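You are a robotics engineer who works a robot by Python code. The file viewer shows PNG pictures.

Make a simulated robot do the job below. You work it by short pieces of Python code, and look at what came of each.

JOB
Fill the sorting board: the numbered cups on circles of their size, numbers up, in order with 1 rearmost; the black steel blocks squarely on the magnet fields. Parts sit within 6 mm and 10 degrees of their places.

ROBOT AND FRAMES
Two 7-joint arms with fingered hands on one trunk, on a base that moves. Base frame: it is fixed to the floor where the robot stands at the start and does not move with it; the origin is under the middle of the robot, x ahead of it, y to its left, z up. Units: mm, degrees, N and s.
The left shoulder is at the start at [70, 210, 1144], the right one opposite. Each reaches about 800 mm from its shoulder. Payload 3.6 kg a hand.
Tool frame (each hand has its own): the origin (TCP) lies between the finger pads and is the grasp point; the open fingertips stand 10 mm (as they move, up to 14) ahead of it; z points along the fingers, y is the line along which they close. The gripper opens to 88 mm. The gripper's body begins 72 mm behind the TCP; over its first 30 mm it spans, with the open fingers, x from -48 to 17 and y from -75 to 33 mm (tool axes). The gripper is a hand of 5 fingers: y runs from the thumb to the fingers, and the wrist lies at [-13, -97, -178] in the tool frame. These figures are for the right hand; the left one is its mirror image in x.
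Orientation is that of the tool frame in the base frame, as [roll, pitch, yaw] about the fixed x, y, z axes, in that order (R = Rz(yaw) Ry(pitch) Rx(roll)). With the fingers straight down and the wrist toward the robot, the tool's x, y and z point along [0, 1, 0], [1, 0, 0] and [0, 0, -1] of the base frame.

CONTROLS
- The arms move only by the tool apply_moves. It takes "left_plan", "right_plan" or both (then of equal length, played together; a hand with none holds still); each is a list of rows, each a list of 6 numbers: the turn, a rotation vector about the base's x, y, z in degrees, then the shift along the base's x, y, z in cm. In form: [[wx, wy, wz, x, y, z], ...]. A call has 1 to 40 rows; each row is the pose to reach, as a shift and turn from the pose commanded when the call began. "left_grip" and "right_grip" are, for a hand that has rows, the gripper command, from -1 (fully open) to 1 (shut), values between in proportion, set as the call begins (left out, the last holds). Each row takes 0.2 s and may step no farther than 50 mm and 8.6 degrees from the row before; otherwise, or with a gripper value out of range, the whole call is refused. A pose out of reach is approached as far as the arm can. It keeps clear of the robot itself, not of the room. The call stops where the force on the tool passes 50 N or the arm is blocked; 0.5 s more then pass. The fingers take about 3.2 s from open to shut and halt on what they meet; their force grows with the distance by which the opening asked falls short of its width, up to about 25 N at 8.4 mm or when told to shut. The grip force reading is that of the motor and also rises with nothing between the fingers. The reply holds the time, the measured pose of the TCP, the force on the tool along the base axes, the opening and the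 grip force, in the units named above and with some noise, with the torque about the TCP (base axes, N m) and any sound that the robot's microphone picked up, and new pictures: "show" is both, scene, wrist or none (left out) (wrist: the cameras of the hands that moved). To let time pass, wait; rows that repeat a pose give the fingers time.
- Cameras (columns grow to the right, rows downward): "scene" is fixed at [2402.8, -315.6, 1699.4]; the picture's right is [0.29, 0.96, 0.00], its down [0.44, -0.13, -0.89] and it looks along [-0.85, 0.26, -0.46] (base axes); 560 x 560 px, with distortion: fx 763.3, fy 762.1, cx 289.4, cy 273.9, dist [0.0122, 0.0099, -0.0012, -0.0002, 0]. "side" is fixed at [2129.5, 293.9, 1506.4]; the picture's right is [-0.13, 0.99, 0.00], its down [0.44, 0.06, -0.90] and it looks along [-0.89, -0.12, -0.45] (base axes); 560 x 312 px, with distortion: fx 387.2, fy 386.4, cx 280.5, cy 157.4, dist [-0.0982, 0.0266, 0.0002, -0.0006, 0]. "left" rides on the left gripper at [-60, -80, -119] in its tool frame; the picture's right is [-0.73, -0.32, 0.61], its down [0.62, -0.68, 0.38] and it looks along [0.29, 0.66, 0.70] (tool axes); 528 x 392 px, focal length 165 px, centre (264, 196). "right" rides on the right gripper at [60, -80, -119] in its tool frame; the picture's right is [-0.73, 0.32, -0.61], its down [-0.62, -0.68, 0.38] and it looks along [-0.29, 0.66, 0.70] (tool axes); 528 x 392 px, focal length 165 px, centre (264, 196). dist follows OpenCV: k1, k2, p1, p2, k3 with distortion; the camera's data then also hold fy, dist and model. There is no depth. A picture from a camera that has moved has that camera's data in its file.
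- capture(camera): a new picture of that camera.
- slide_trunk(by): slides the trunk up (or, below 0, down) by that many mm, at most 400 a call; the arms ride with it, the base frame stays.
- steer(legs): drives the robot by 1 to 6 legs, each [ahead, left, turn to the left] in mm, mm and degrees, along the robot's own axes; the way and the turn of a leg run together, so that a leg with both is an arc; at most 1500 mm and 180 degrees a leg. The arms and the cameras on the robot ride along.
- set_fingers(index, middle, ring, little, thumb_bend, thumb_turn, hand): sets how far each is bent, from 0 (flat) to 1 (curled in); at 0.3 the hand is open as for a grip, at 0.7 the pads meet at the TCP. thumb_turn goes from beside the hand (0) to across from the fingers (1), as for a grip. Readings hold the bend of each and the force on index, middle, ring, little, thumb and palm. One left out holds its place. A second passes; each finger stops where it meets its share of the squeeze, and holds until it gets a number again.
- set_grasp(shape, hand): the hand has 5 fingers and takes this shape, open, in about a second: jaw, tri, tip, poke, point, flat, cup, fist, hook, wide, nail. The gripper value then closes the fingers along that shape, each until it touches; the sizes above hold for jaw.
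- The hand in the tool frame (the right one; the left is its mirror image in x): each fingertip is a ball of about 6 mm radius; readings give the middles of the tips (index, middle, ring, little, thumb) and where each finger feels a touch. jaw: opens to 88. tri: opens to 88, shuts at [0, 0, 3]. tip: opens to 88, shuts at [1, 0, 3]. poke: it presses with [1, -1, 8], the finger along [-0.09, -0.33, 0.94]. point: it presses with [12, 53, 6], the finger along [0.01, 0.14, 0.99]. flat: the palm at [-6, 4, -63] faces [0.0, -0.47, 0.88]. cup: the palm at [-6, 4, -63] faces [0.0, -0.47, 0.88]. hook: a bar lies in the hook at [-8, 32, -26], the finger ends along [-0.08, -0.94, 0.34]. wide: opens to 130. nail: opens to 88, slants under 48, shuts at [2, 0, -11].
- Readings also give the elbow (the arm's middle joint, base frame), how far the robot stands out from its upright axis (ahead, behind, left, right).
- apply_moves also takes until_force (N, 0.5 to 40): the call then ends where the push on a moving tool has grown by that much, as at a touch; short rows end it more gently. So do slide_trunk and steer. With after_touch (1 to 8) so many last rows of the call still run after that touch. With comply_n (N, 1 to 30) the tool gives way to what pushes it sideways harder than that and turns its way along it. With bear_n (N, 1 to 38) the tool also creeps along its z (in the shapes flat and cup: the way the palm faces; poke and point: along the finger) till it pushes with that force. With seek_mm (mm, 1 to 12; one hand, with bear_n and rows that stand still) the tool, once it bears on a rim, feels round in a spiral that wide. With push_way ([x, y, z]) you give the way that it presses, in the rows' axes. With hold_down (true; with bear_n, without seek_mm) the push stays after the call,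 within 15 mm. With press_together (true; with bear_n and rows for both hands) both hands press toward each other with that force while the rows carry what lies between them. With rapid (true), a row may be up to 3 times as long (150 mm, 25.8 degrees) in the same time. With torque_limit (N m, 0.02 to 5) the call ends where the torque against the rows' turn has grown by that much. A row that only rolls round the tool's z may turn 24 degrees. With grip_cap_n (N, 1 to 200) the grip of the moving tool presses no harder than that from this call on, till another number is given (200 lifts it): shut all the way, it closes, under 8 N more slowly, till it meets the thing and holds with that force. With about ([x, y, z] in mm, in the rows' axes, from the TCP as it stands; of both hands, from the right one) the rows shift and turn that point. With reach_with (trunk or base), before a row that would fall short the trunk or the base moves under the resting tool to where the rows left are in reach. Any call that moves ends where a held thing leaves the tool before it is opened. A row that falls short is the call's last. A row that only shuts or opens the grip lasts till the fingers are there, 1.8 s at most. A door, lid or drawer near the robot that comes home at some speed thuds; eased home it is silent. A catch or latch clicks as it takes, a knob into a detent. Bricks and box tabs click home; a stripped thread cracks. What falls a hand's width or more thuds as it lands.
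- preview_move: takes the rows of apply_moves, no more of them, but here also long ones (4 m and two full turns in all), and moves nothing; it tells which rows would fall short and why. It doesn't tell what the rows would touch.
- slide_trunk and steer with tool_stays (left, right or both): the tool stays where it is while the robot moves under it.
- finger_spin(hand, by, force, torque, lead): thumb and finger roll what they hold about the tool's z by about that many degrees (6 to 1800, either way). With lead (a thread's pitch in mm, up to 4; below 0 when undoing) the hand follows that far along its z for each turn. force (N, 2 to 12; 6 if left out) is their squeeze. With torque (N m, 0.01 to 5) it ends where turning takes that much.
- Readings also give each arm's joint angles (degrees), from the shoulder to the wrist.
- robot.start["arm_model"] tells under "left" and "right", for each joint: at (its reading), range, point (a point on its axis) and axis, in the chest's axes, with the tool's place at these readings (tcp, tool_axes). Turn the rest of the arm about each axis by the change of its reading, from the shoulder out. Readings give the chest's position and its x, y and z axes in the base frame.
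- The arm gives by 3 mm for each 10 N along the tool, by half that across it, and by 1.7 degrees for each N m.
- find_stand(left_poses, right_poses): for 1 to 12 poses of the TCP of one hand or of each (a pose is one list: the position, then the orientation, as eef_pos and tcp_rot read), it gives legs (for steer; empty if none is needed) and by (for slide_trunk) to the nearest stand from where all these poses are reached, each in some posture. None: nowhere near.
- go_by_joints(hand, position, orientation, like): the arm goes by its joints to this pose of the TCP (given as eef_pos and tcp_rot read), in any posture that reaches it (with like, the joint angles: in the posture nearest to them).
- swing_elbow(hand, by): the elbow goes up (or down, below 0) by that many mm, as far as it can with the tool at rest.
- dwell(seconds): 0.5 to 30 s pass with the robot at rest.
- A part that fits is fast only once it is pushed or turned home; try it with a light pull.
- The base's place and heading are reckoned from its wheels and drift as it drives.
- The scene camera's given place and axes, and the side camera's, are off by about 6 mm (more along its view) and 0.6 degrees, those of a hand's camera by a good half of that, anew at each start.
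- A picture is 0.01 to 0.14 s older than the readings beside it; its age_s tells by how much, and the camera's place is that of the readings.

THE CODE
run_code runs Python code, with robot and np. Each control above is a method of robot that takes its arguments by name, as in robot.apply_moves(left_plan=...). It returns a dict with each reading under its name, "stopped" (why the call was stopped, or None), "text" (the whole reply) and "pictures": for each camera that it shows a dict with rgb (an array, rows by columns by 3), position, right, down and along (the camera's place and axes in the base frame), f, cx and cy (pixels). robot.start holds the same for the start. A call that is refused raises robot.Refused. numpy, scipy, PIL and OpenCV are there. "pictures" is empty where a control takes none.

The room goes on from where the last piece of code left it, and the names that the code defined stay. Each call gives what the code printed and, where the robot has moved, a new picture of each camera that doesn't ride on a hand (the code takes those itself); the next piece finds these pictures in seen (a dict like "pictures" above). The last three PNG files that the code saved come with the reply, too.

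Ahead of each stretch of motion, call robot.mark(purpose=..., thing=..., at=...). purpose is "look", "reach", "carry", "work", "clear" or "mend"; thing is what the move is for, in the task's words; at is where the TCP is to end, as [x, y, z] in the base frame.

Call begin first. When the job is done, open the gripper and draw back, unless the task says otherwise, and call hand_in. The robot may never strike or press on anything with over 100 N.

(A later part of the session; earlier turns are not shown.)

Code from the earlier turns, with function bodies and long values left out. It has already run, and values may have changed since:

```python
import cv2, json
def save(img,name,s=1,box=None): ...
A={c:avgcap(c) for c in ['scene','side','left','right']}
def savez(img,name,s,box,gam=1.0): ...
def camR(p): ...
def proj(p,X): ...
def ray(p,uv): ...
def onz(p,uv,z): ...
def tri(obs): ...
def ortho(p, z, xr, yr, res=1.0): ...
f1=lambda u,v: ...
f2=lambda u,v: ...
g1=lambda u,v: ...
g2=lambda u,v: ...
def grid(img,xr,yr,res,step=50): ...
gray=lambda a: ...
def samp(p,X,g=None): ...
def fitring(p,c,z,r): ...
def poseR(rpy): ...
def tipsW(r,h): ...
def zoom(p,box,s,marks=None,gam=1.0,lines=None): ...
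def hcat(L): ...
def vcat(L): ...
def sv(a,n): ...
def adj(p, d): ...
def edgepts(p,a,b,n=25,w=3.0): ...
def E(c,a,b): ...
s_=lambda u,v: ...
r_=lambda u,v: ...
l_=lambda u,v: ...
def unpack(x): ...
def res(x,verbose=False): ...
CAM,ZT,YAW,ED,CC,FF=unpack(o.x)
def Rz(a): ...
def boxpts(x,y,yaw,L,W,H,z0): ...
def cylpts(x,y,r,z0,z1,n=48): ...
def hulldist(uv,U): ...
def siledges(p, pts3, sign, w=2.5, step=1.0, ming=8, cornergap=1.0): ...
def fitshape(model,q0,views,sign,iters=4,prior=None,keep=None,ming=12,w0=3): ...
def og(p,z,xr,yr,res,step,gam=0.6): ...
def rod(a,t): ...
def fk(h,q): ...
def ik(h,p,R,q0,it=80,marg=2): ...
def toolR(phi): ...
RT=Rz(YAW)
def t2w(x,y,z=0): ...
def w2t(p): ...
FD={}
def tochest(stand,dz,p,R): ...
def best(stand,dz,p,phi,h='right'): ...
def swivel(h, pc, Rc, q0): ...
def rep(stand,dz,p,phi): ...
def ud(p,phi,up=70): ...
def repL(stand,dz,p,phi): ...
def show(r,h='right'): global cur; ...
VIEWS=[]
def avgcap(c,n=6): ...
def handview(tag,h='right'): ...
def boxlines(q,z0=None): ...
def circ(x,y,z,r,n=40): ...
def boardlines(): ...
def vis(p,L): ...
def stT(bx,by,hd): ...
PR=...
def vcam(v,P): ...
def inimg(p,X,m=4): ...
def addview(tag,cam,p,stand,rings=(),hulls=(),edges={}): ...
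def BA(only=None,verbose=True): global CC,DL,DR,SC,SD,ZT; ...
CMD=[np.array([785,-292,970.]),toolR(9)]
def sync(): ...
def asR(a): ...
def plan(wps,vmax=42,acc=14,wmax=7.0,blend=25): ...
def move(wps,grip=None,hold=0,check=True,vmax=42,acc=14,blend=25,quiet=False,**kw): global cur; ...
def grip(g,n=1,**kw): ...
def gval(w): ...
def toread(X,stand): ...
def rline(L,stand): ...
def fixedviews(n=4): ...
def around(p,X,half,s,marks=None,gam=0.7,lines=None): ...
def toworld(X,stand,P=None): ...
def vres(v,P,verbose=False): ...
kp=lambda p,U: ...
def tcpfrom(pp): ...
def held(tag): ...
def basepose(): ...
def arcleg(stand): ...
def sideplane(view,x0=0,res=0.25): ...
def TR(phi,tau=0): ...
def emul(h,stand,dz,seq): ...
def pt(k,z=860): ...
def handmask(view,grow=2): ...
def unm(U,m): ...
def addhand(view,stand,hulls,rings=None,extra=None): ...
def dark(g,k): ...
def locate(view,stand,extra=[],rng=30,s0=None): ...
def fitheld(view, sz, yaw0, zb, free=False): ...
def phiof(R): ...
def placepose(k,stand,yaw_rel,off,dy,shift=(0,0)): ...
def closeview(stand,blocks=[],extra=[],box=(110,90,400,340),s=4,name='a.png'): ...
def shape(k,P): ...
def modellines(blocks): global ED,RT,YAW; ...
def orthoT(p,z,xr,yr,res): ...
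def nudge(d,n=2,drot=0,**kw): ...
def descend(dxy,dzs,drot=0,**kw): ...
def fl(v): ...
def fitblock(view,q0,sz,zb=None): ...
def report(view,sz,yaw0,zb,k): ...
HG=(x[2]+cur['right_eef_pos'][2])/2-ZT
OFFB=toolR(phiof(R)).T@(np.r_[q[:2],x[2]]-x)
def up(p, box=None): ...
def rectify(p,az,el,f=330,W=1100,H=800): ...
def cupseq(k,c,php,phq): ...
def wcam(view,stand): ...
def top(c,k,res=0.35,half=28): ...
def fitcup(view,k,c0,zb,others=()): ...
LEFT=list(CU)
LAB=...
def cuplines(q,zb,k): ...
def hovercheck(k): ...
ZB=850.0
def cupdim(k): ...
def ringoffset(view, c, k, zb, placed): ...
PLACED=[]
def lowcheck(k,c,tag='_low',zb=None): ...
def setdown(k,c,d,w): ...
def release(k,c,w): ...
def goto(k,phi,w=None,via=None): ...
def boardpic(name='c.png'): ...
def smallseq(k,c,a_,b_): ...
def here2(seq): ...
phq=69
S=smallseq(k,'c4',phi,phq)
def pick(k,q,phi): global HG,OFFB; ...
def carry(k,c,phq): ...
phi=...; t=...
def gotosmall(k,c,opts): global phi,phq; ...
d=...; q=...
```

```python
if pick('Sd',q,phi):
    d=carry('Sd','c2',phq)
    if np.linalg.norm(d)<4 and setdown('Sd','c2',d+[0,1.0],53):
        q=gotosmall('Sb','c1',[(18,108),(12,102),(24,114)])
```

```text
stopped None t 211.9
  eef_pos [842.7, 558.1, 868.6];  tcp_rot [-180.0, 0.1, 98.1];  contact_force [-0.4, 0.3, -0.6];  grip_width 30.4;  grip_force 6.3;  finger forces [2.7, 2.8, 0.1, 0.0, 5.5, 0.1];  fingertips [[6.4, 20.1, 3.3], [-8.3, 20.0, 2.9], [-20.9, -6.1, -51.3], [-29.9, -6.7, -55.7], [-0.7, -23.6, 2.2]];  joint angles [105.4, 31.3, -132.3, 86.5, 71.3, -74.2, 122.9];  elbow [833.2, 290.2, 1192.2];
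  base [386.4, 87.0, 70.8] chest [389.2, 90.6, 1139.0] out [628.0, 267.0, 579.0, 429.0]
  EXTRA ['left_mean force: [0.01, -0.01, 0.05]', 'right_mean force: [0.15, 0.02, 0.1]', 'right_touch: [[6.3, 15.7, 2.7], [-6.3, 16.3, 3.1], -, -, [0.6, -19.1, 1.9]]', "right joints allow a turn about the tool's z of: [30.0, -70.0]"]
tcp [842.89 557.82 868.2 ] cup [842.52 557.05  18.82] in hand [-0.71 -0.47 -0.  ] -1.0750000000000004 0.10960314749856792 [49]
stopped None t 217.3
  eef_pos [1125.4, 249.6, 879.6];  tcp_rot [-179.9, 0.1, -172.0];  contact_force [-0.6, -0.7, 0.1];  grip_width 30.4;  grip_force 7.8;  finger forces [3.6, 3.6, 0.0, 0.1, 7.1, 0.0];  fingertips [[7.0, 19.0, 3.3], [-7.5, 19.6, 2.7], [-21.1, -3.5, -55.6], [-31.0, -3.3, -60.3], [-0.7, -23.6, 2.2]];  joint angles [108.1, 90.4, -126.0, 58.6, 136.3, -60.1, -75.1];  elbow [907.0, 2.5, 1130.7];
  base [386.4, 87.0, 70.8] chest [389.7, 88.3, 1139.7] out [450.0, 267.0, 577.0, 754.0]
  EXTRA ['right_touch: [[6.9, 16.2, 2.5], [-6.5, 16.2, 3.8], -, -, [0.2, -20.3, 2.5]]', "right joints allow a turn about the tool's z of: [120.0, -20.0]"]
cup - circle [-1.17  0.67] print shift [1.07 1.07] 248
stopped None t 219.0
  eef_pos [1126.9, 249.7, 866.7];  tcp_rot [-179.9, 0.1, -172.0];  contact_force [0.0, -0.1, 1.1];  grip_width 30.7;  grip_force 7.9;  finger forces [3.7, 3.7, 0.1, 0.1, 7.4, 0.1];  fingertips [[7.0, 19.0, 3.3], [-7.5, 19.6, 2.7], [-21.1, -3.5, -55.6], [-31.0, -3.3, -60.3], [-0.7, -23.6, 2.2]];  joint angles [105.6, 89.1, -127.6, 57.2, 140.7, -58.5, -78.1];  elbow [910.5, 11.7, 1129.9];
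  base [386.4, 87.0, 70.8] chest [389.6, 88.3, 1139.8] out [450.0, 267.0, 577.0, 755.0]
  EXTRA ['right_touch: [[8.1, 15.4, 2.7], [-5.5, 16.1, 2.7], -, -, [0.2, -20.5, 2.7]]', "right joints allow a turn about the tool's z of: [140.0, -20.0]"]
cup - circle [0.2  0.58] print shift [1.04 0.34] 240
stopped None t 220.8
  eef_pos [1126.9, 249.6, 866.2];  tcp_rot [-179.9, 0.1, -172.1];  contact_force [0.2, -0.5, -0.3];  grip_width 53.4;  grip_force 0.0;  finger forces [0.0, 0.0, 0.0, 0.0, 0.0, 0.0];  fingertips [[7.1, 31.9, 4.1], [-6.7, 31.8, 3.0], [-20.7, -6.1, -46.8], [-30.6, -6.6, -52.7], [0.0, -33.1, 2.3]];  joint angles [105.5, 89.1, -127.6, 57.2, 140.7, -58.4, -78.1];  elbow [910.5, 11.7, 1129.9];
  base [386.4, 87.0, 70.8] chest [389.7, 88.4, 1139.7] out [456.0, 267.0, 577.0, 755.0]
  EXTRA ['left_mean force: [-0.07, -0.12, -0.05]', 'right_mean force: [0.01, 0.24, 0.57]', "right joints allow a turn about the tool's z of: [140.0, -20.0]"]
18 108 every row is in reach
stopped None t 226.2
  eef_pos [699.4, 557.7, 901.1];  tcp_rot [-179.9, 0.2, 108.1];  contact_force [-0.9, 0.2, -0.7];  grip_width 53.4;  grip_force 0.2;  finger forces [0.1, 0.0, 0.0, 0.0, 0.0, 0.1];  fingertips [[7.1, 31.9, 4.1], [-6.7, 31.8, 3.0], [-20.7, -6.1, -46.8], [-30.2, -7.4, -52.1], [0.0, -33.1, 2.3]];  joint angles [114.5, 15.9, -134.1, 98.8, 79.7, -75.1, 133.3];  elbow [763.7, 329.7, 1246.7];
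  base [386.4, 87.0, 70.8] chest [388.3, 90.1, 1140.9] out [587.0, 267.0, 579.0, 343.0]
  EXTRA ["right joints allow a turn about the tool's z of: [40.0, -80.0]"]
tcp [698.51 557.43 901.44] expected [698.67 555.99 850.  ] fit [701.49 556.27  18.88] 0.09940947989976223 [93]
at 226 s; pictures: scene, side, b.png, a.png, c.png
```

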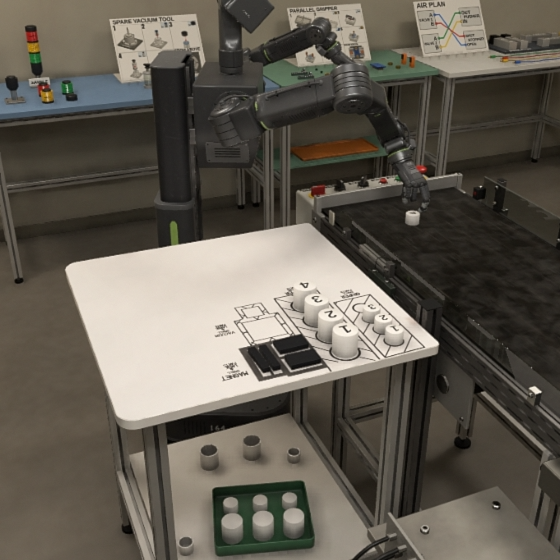

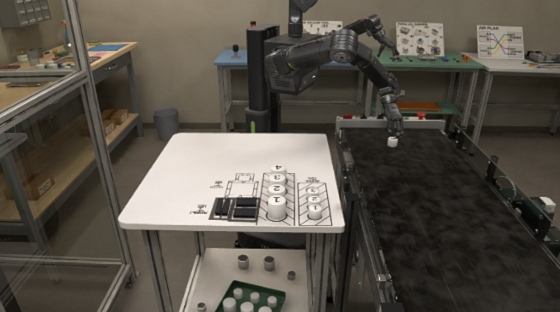

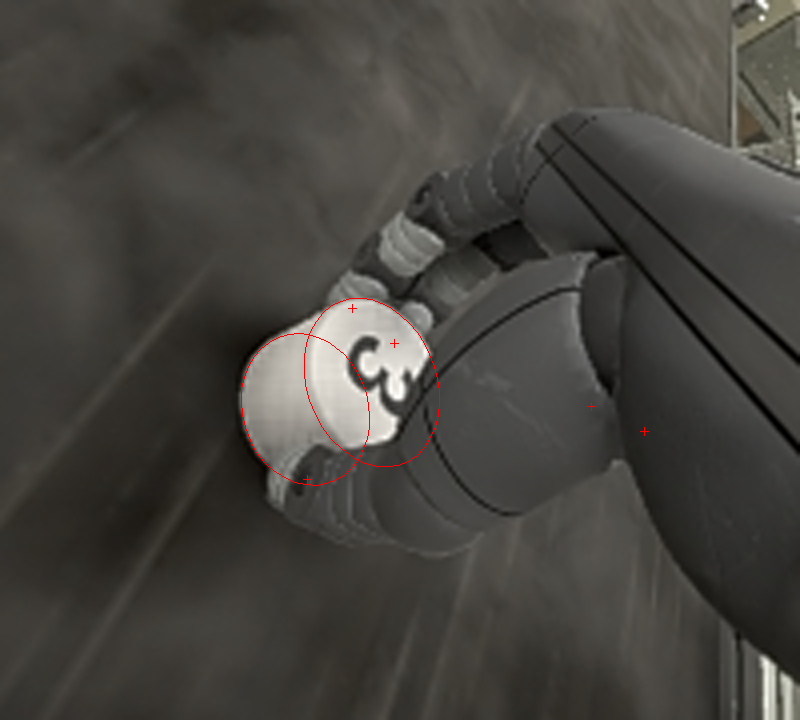

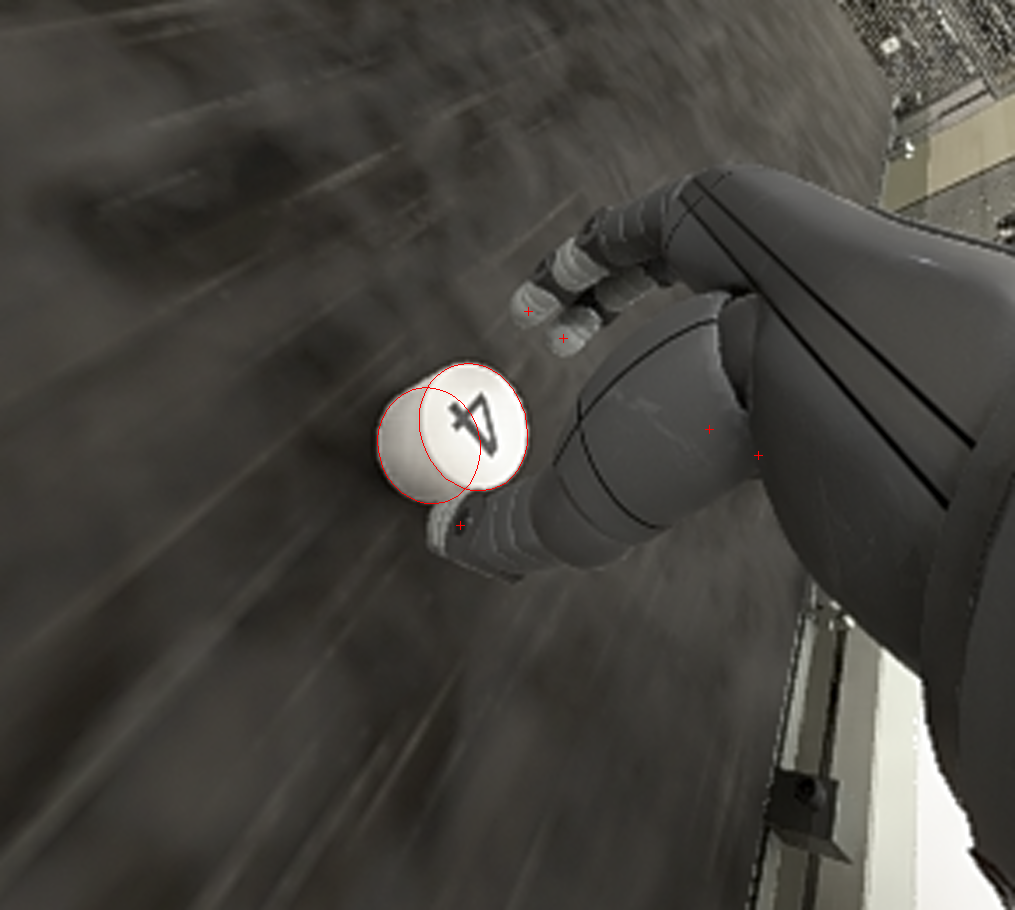

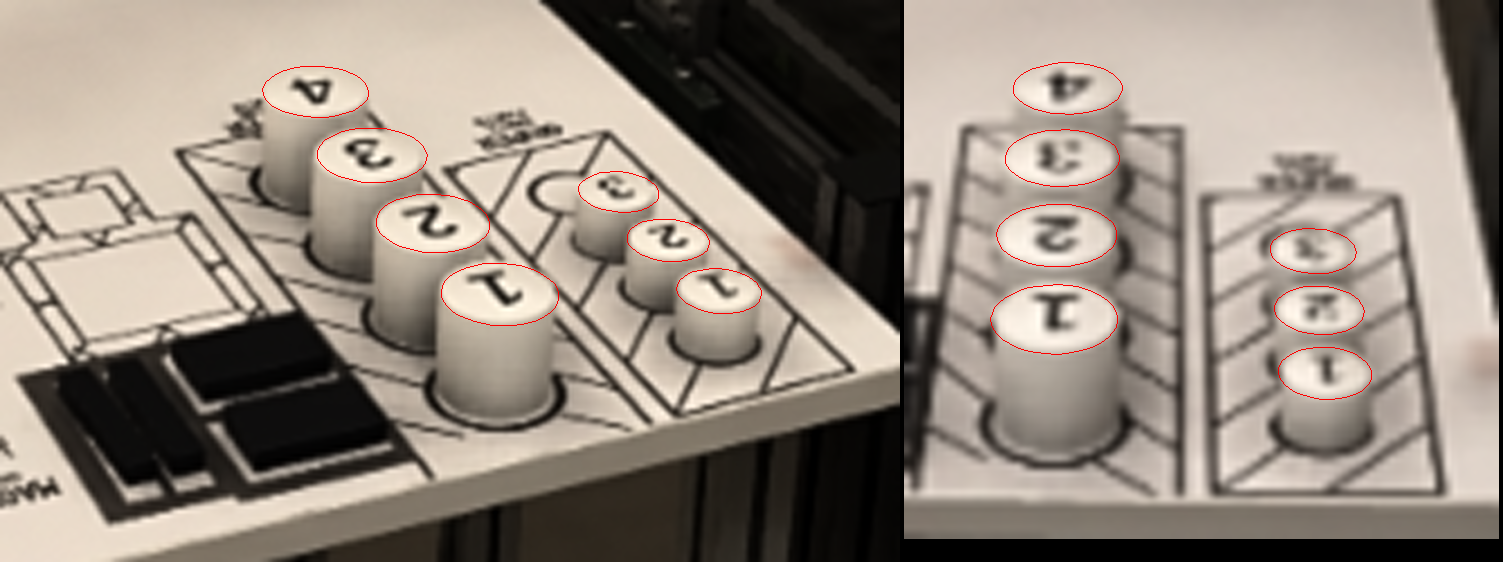

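```python
if pick('Sb',q,phi):
    d=carry('Sb','c1',phq)
    if np.linalg.norm(d)<4 and setdown('Sb','c1',d+[0,1.0],53):
        E_=np.array([880,385,1000.]); robot.mark(purpose='clear',thing='sorting board',at=fl(E_))
        move([(np.r_[CMD[0][:2],935],CMD[1]),(E_,45)],grip=gval(80),acc=10,blend=24)
        p,x,R=held('final'); boardpic()
        sv(zoom(p,(0,0,528,392),2.5,None,1.2),'a.png')
```

```text
stopped None t 229.5
  eef_pos [699.6, 555.0, 867.4];  tcp_rot [-179.9, 0.2, 108.1];  contact_force [0.4, 0.4, 0.7];  grip_width 29.1;  grip_force 5.9;  finger forces [2.5, 2.5, 0.0, 0.0, 5.2, 0.1];  fingertips [[8.6, 19.8, 4.5], [-6.6, 20.4, 2.5], [-21.2, -5.9, -51.0], [-30.0, -7.1, -56.8], [0.2, -22.9, 3.6]];  joint angles [110.4, 15.3, -135.3, 97.7, 76.3, -73.6, 135.8];  elbow [765.0, 336.6, 1225.9];
  base [386.4, 87.0, 70.8] chest [388.3, 90.1, 1140.9] out [583.0, 267.0, 579.0, 340.0]
  EXTRA ['left_mean force: [0.0, 0.09, -0.07]', 'right_mean force: [-0.17, 0.11, 0.06]', 'right_touch: [[6.3, 17.0, 3.9], [-4.7, 16.0, 2.8], -, -, [0.1, -18.4, 2.7]]', "right joints allow a turn about the tool's z of: [40.0, -80.0]"]
tcp [701.31 555.74 868.38] cup [700.52 556.53  18.85] in hand [ 1.   -0.51 -0.  ] -0.6999999999999986 0.0943250909973159 [47]
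stopped None t 234.7
  eef_pos [1081.0, 247.5, 877.1];  tcp_rot [179.9, 0.0, -162.1];  contact_force [0.1, 0.1, 0.0];  grip_width 29.5;  grip_force 8.4;  finger forces [3.6, 4.1, 0.0, 0.0, 7.3, 0.0];  fingertips [[6.8, 20.6, 3.7], [-6.6, 20.4, 2.5], [-21.4, -3.9, -55.9], [-31.1, -4.6, -59.2], [0.1, -23.5, 1.5]];  joint angles [116.8, 96.5, -129.1, 69.7, 128.5, -63.9, -76.1];  elbow [899.7, -18.5, 1117.8];
  base [386.4, 87.0, 70.8] chest [389.9, 88.3, 1140.4] out [450.0, 267.0, 577.0, 729.0]
  EXTRA ['right_touch: [[6.2, 16.7, 4.4], [-6.4, 16.1, 3.0], -, -, [0.6, -18.0, 2.0]]', "right joints allow a turn about the tool's z of: [120.0, -20.0]"]
cup - circle [-0.08  1.28] print shift [0.74 0.8 ] 135
stopped None t 236.4
  eef_pos [1080.5, 246.3, 867.2];  tcp_rot [179.8, 0.0, -162.1];  contact_force [0.3, 0.6, 3.2];  grip_width 29.5;  grip_force 7.7;  finger forces [3.6, 4.3, 0.1, 0.1, 7.3, 0.0];  fingertips [[6.8, 20.6, 3.7], [-6.6, 20.4, 2.5], [-21.4, -3.9, -55.9], [-31.1, -4.6, -59.2], [0.1, -23.5, 1.5]];  joint angles [109.0, 95.3, -125.5, 68.9, 132.5, -61.5, -78.8];  elbow [901.3, -20.9, 1125.7];
  base [386.4, 87.0, 70.8] chest [389.5, 88.2, 1140.6] out [449.0, 267.0, 578.0, 729.0]
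  EXTRA ['right_touch: [[6.5, 17.2, 4.1], [-6.1, 15.6, 3.4], -, -, [-0.4, -18.5, 1.8]]', "right joints allow a turn about the tool's z of: [120.0, -30.0]"]
cup - circle [-0.41  0.7 ] print shift [ 0.27 -0.75] 81
stopped None t 238.0
  eef_pos [1081.9, 246.7, 867.2];  tcp_rot [179.9, 0.0, -162.1];  contact_force [-0.4, 0.8, -0.6];  grip_width 53.4;  grip_force 0.1;  finger forces [0.0, 0.1, 0.0, 0.0, 0.0, 0.1];  fingertips [[7.1, 33.7, 4.1], [-6.9, 32.1, 2.5], [-21.5, -5.6, -47.7], [-31.6, -7.1, -51.9], [0.2, -33.4, 2.0]];  joint angles [109.0, 95.2, -125.7, 68.9, 132.7, -61.4, -79.0];  elbow [901.3, -20.9, 1125.7];
  base [386.4, 87.0, 70.8] chest [389.9, 88.3, 1140.5] out [450.0, 267.0, 577.0, 729.0]
  EXTRA ['left_mean force: [0.14, -0.08, 0.13]', 'right_mean force: [-0.2, 0.23, 0.66]', "right joints allow a turn about the tool's z of: [120.0, -30.0]"]
stopped None t 241.8
  eef_pos [879.8, 385.1, 1000.4];  tcp_rot [-179.8, 0.1, 134.9];  contact_force [0.8, 0.2, -0.7];  grip_width 80.8;  grip_force 0.1;  finger forces [0.0, 0.0, 0.0, 0.0, 0.1, 0.0];  fingertips [[8.5, 45.5, 3.9], [-7.3, 45.9, 2.6], [-20.7, -6.1, -47.3], [-31.6, -7.1, -51.9], [0.3, -46.2, 1.7]];  joint angles [118.2, 85.5, -111.9, 129.6, 60.9, -80.5, 71.4];  elbow [917.5, 28.6, 1159.4];
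  base [386.4, 87.0, 70.8] chest [389.8, 88.4, 1144.3] out [501.0, 267.0, 578.0, 581.0]
  EXTRA ["right joints allow a turn about the tool's z of: [0.0, -120.0]"]
at 242 s; pictures: scene, side, b.png, c.png, a.png
```

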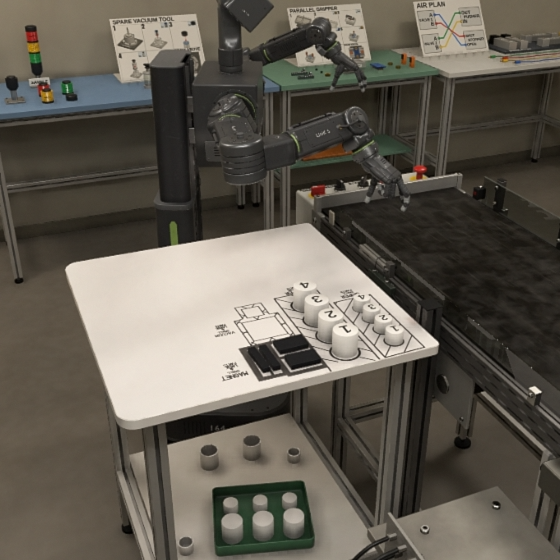

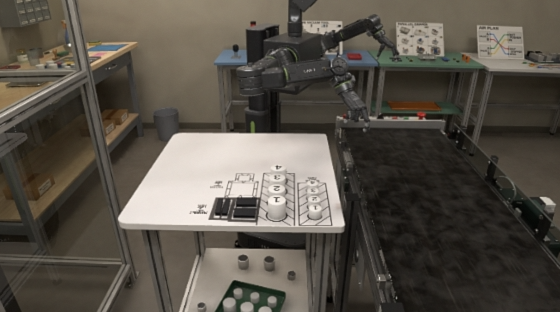

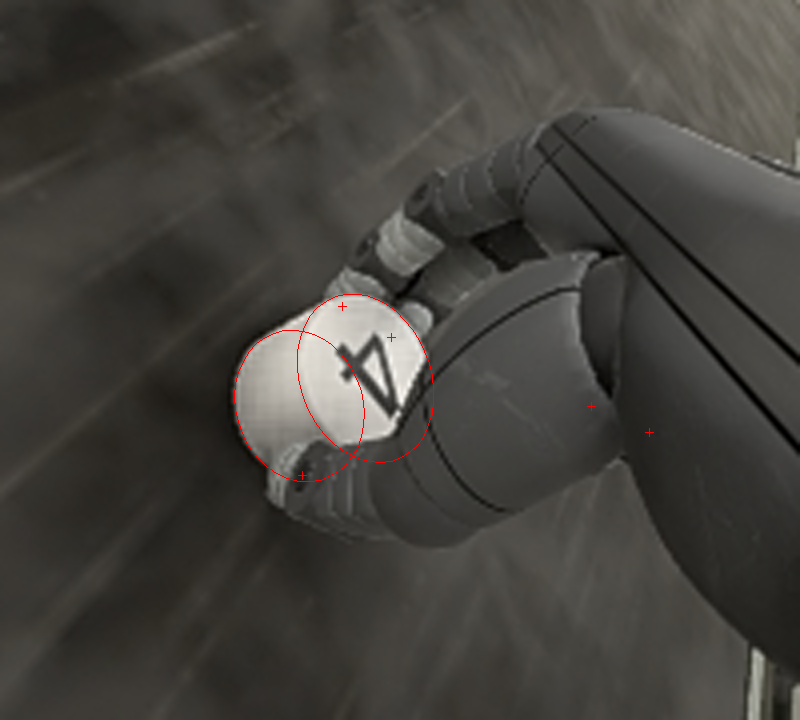

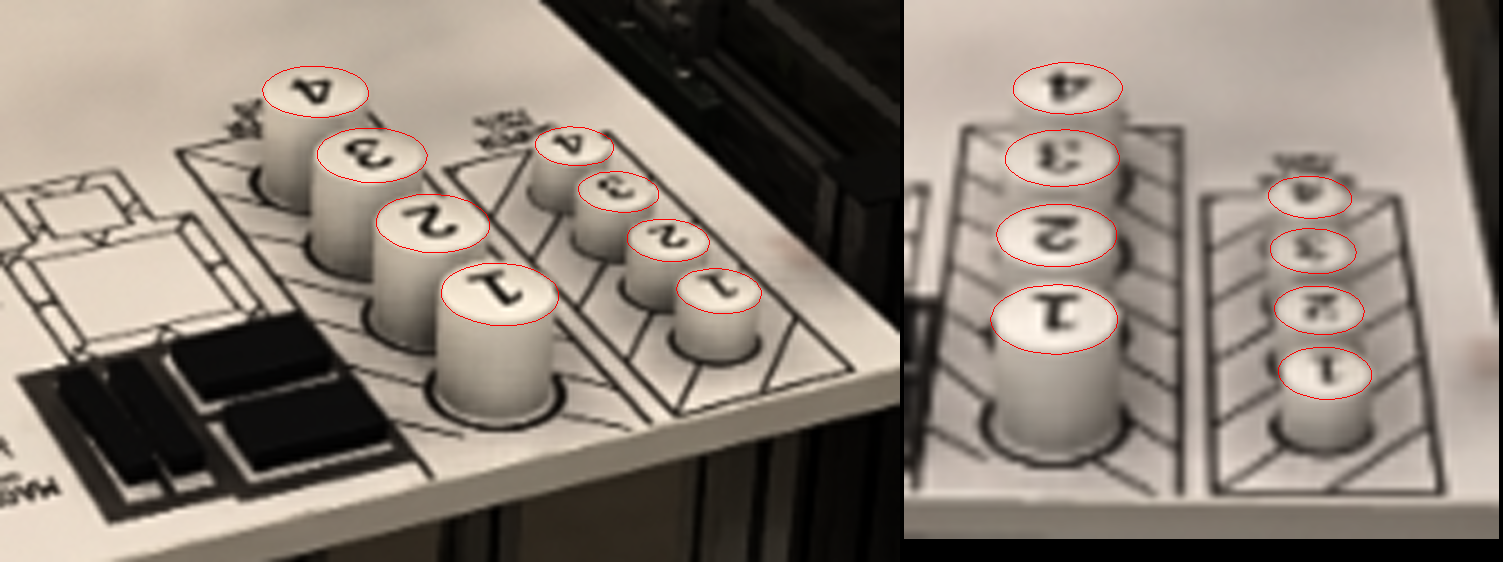

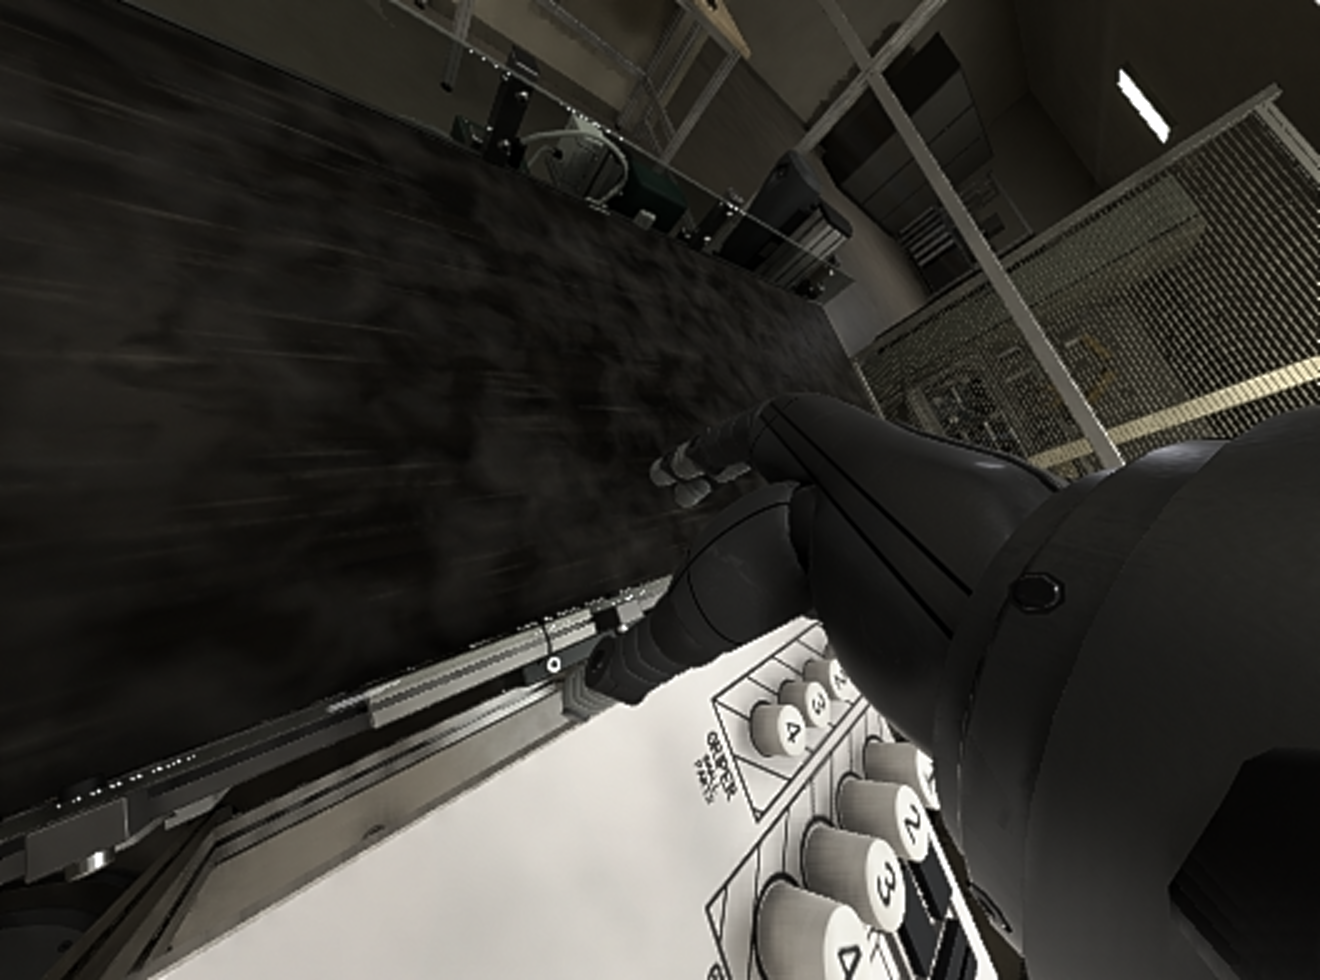

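```python
s1,s2=fixedviews(8); V={v[0]:v for v in VIEWS}; modellines([])
def drawT(a,xr,yr,res,X,col=(255,0,0)):
    Q=np.array(X)@RT; cv2.polylines(a,[np.c_[(yr[1]-Q[:,1])/res,(xr[1]-Q[:,0])/res].round().astype(np.int32)],True,col,1)
xr,yr=(1135,1280),(-165,-10); ims=[]
for c in (s1,wcam(V['blocks_done'],'A')):
    a=np.ascontiguousarray((255*(orthoT(c,ZT+11.7,xr,yr,0.22)/255)**0.55).astype(np.uint8))
    for k in FD: drawT(a,xr,yr,0.22,boxpts(*FD[k][:3],*PR['sz'+k[0]],ZT)[:4])
    ims.append(a)
sv(hcat(ims),'a.png')
hv=wcam(V['blocks_done'],'A'); m=handmask(V['blocks_done'],1)
for k in FD:
    def keep(p,U):
        L=[hulldist(proj(p,boxpts(*FD[j][:3],*PR['sz'+j[0]],ZT)),U)>1.5 for j in FD if j!=k]
        if p is hv: L.append(unm(U,m))
        return np.all(L,0)
    q,e,n=fitshape(lambda q:boxpts(*q,*(PR['sz'+k[0]]-.5),ZT),FD[k][:3],[s1,s2,hv],1,keep=keep,ming=8,w0=2); print(k,w2t(q[:2]-FD[k][:2])[:2],round(q[2]-FD[k][2],1),e,n)
rows=[]
for cam_ in (s1,wcam(V['final'],'B')):
    L=[]
    for k,c in PLACED:
        t=w2t(PR[c]); xr,yr=(t[0]-32,t[0]+32),(t[1]-32,t[1]+32); a=np.ascontiguousarray((255*(orthoT(cam_,ZT+cupdim(k)[1],xr,yr,0.35)/255)**2.5).astype(np.uint8)); drawT(a,xr,yr,0.35,circ(*PR[c],0,cupdim(k)[0])); L.append(a)
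    rows.append(hcat(L))
sv(vcat(rows),'b.png')
sv(np.abs(s1['rgb']-A['scene']['rgb']).clip(0,85).repeat(2,0).repeat(2,1)*3,'c.png')
```

```text
Wf [-0.24  2.  ] 0.5 0.29504939536022334 [73, 33, 50]
Wn [0.18 0.47] 0.3 0.3002276227808238 [75, 30, 86]
Nl [ 0.22 -1.22] 2.0 0.2979492585273533 [39, 21, 111]
Nr [-0.73 -0.5 ] 3.6 0.3020761445560538 [40, 23, 130]
at 242 s; pictures: a.png, b.png, c.png
```

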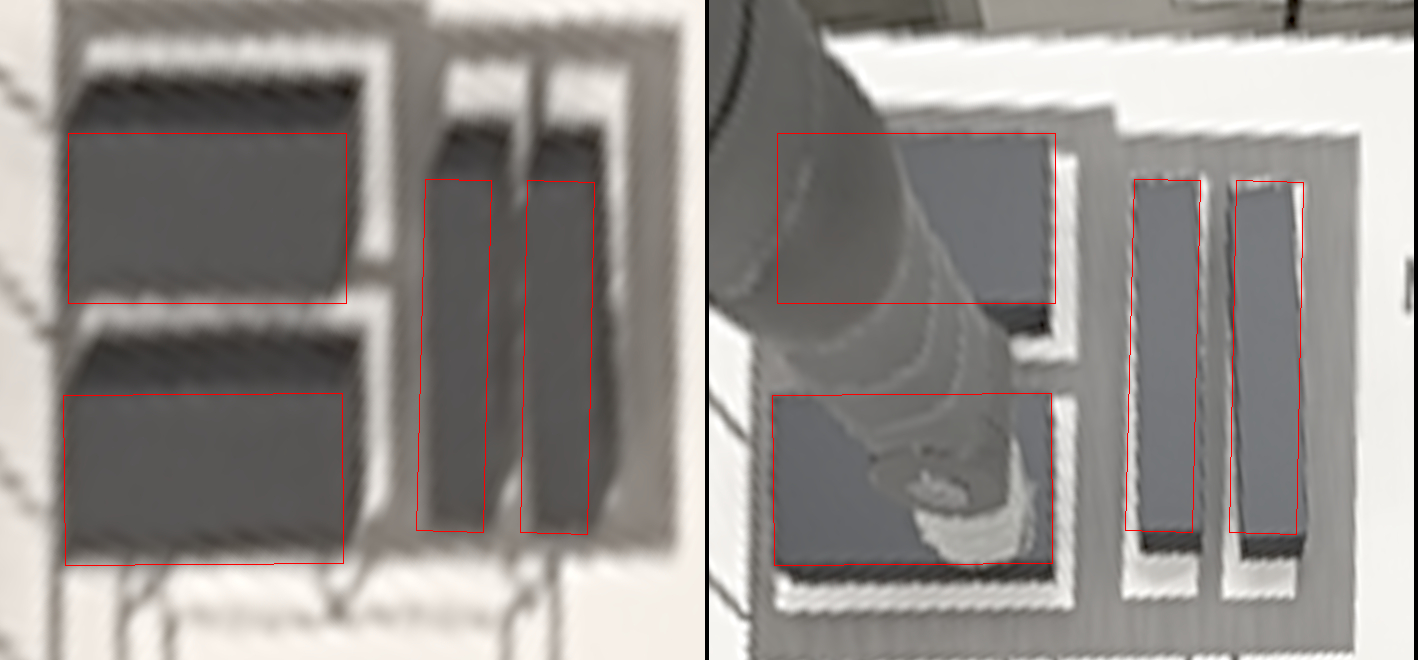

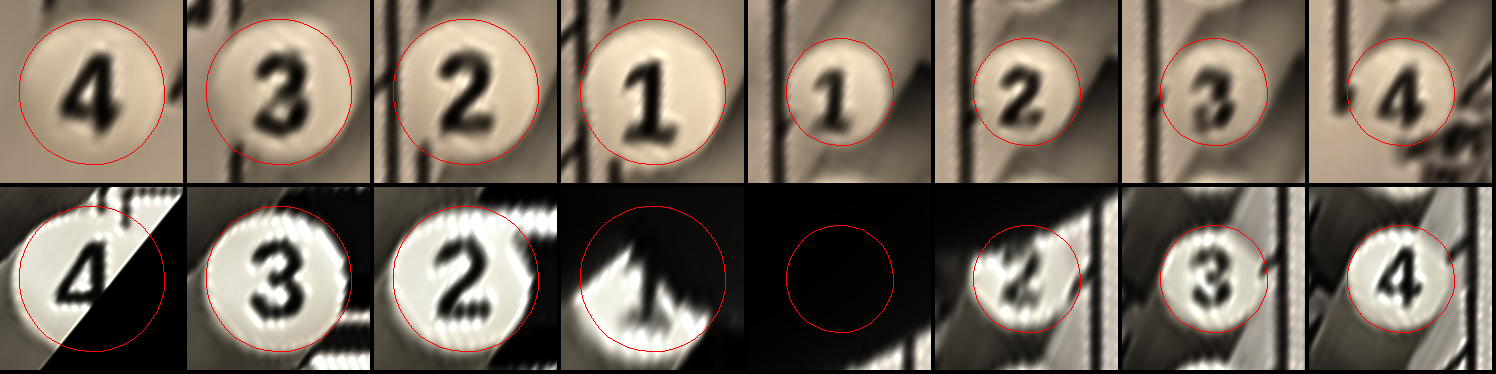

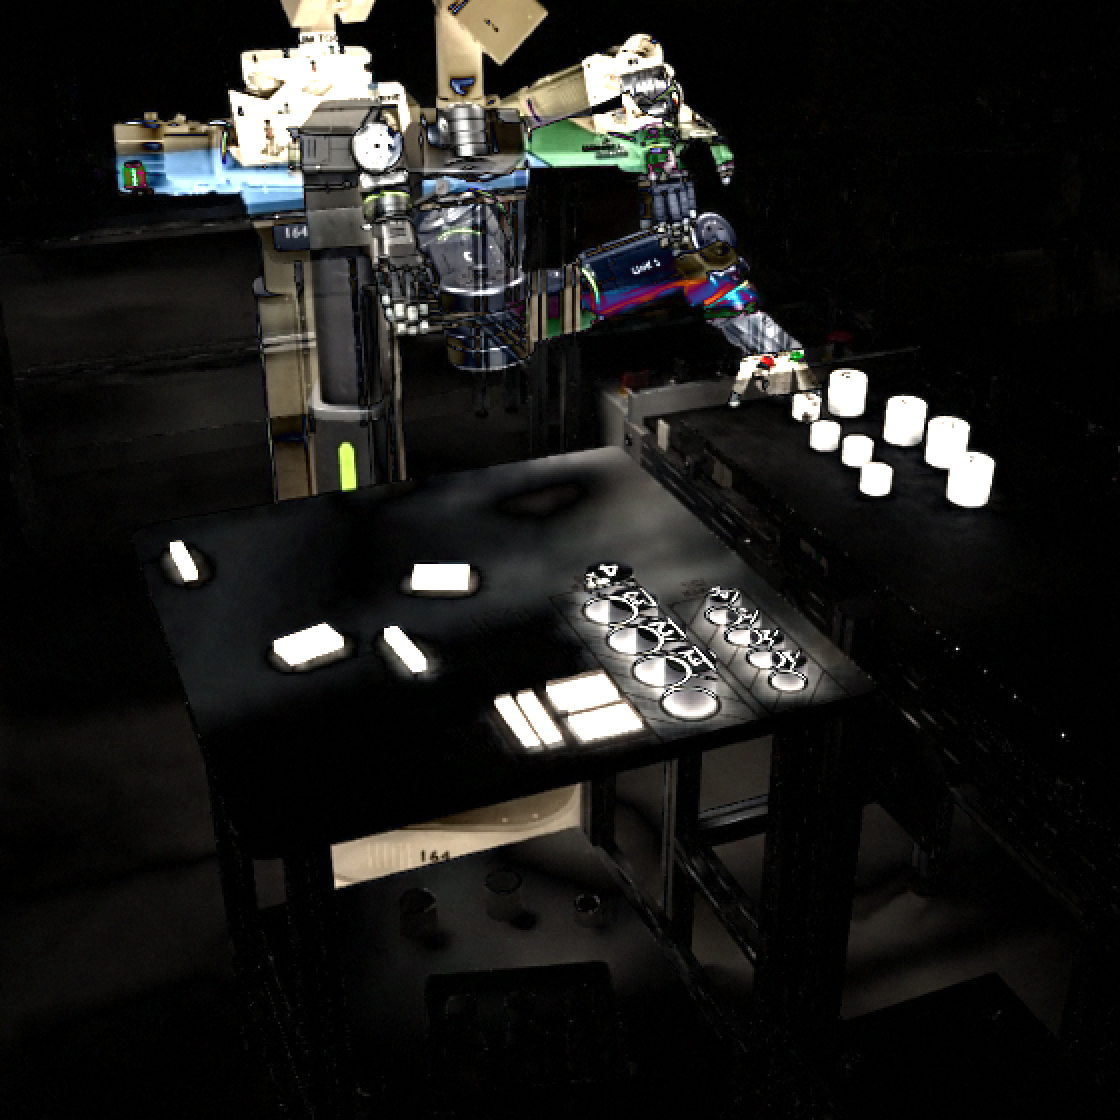

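Request:
hand_in()

```text
Handed in.
```

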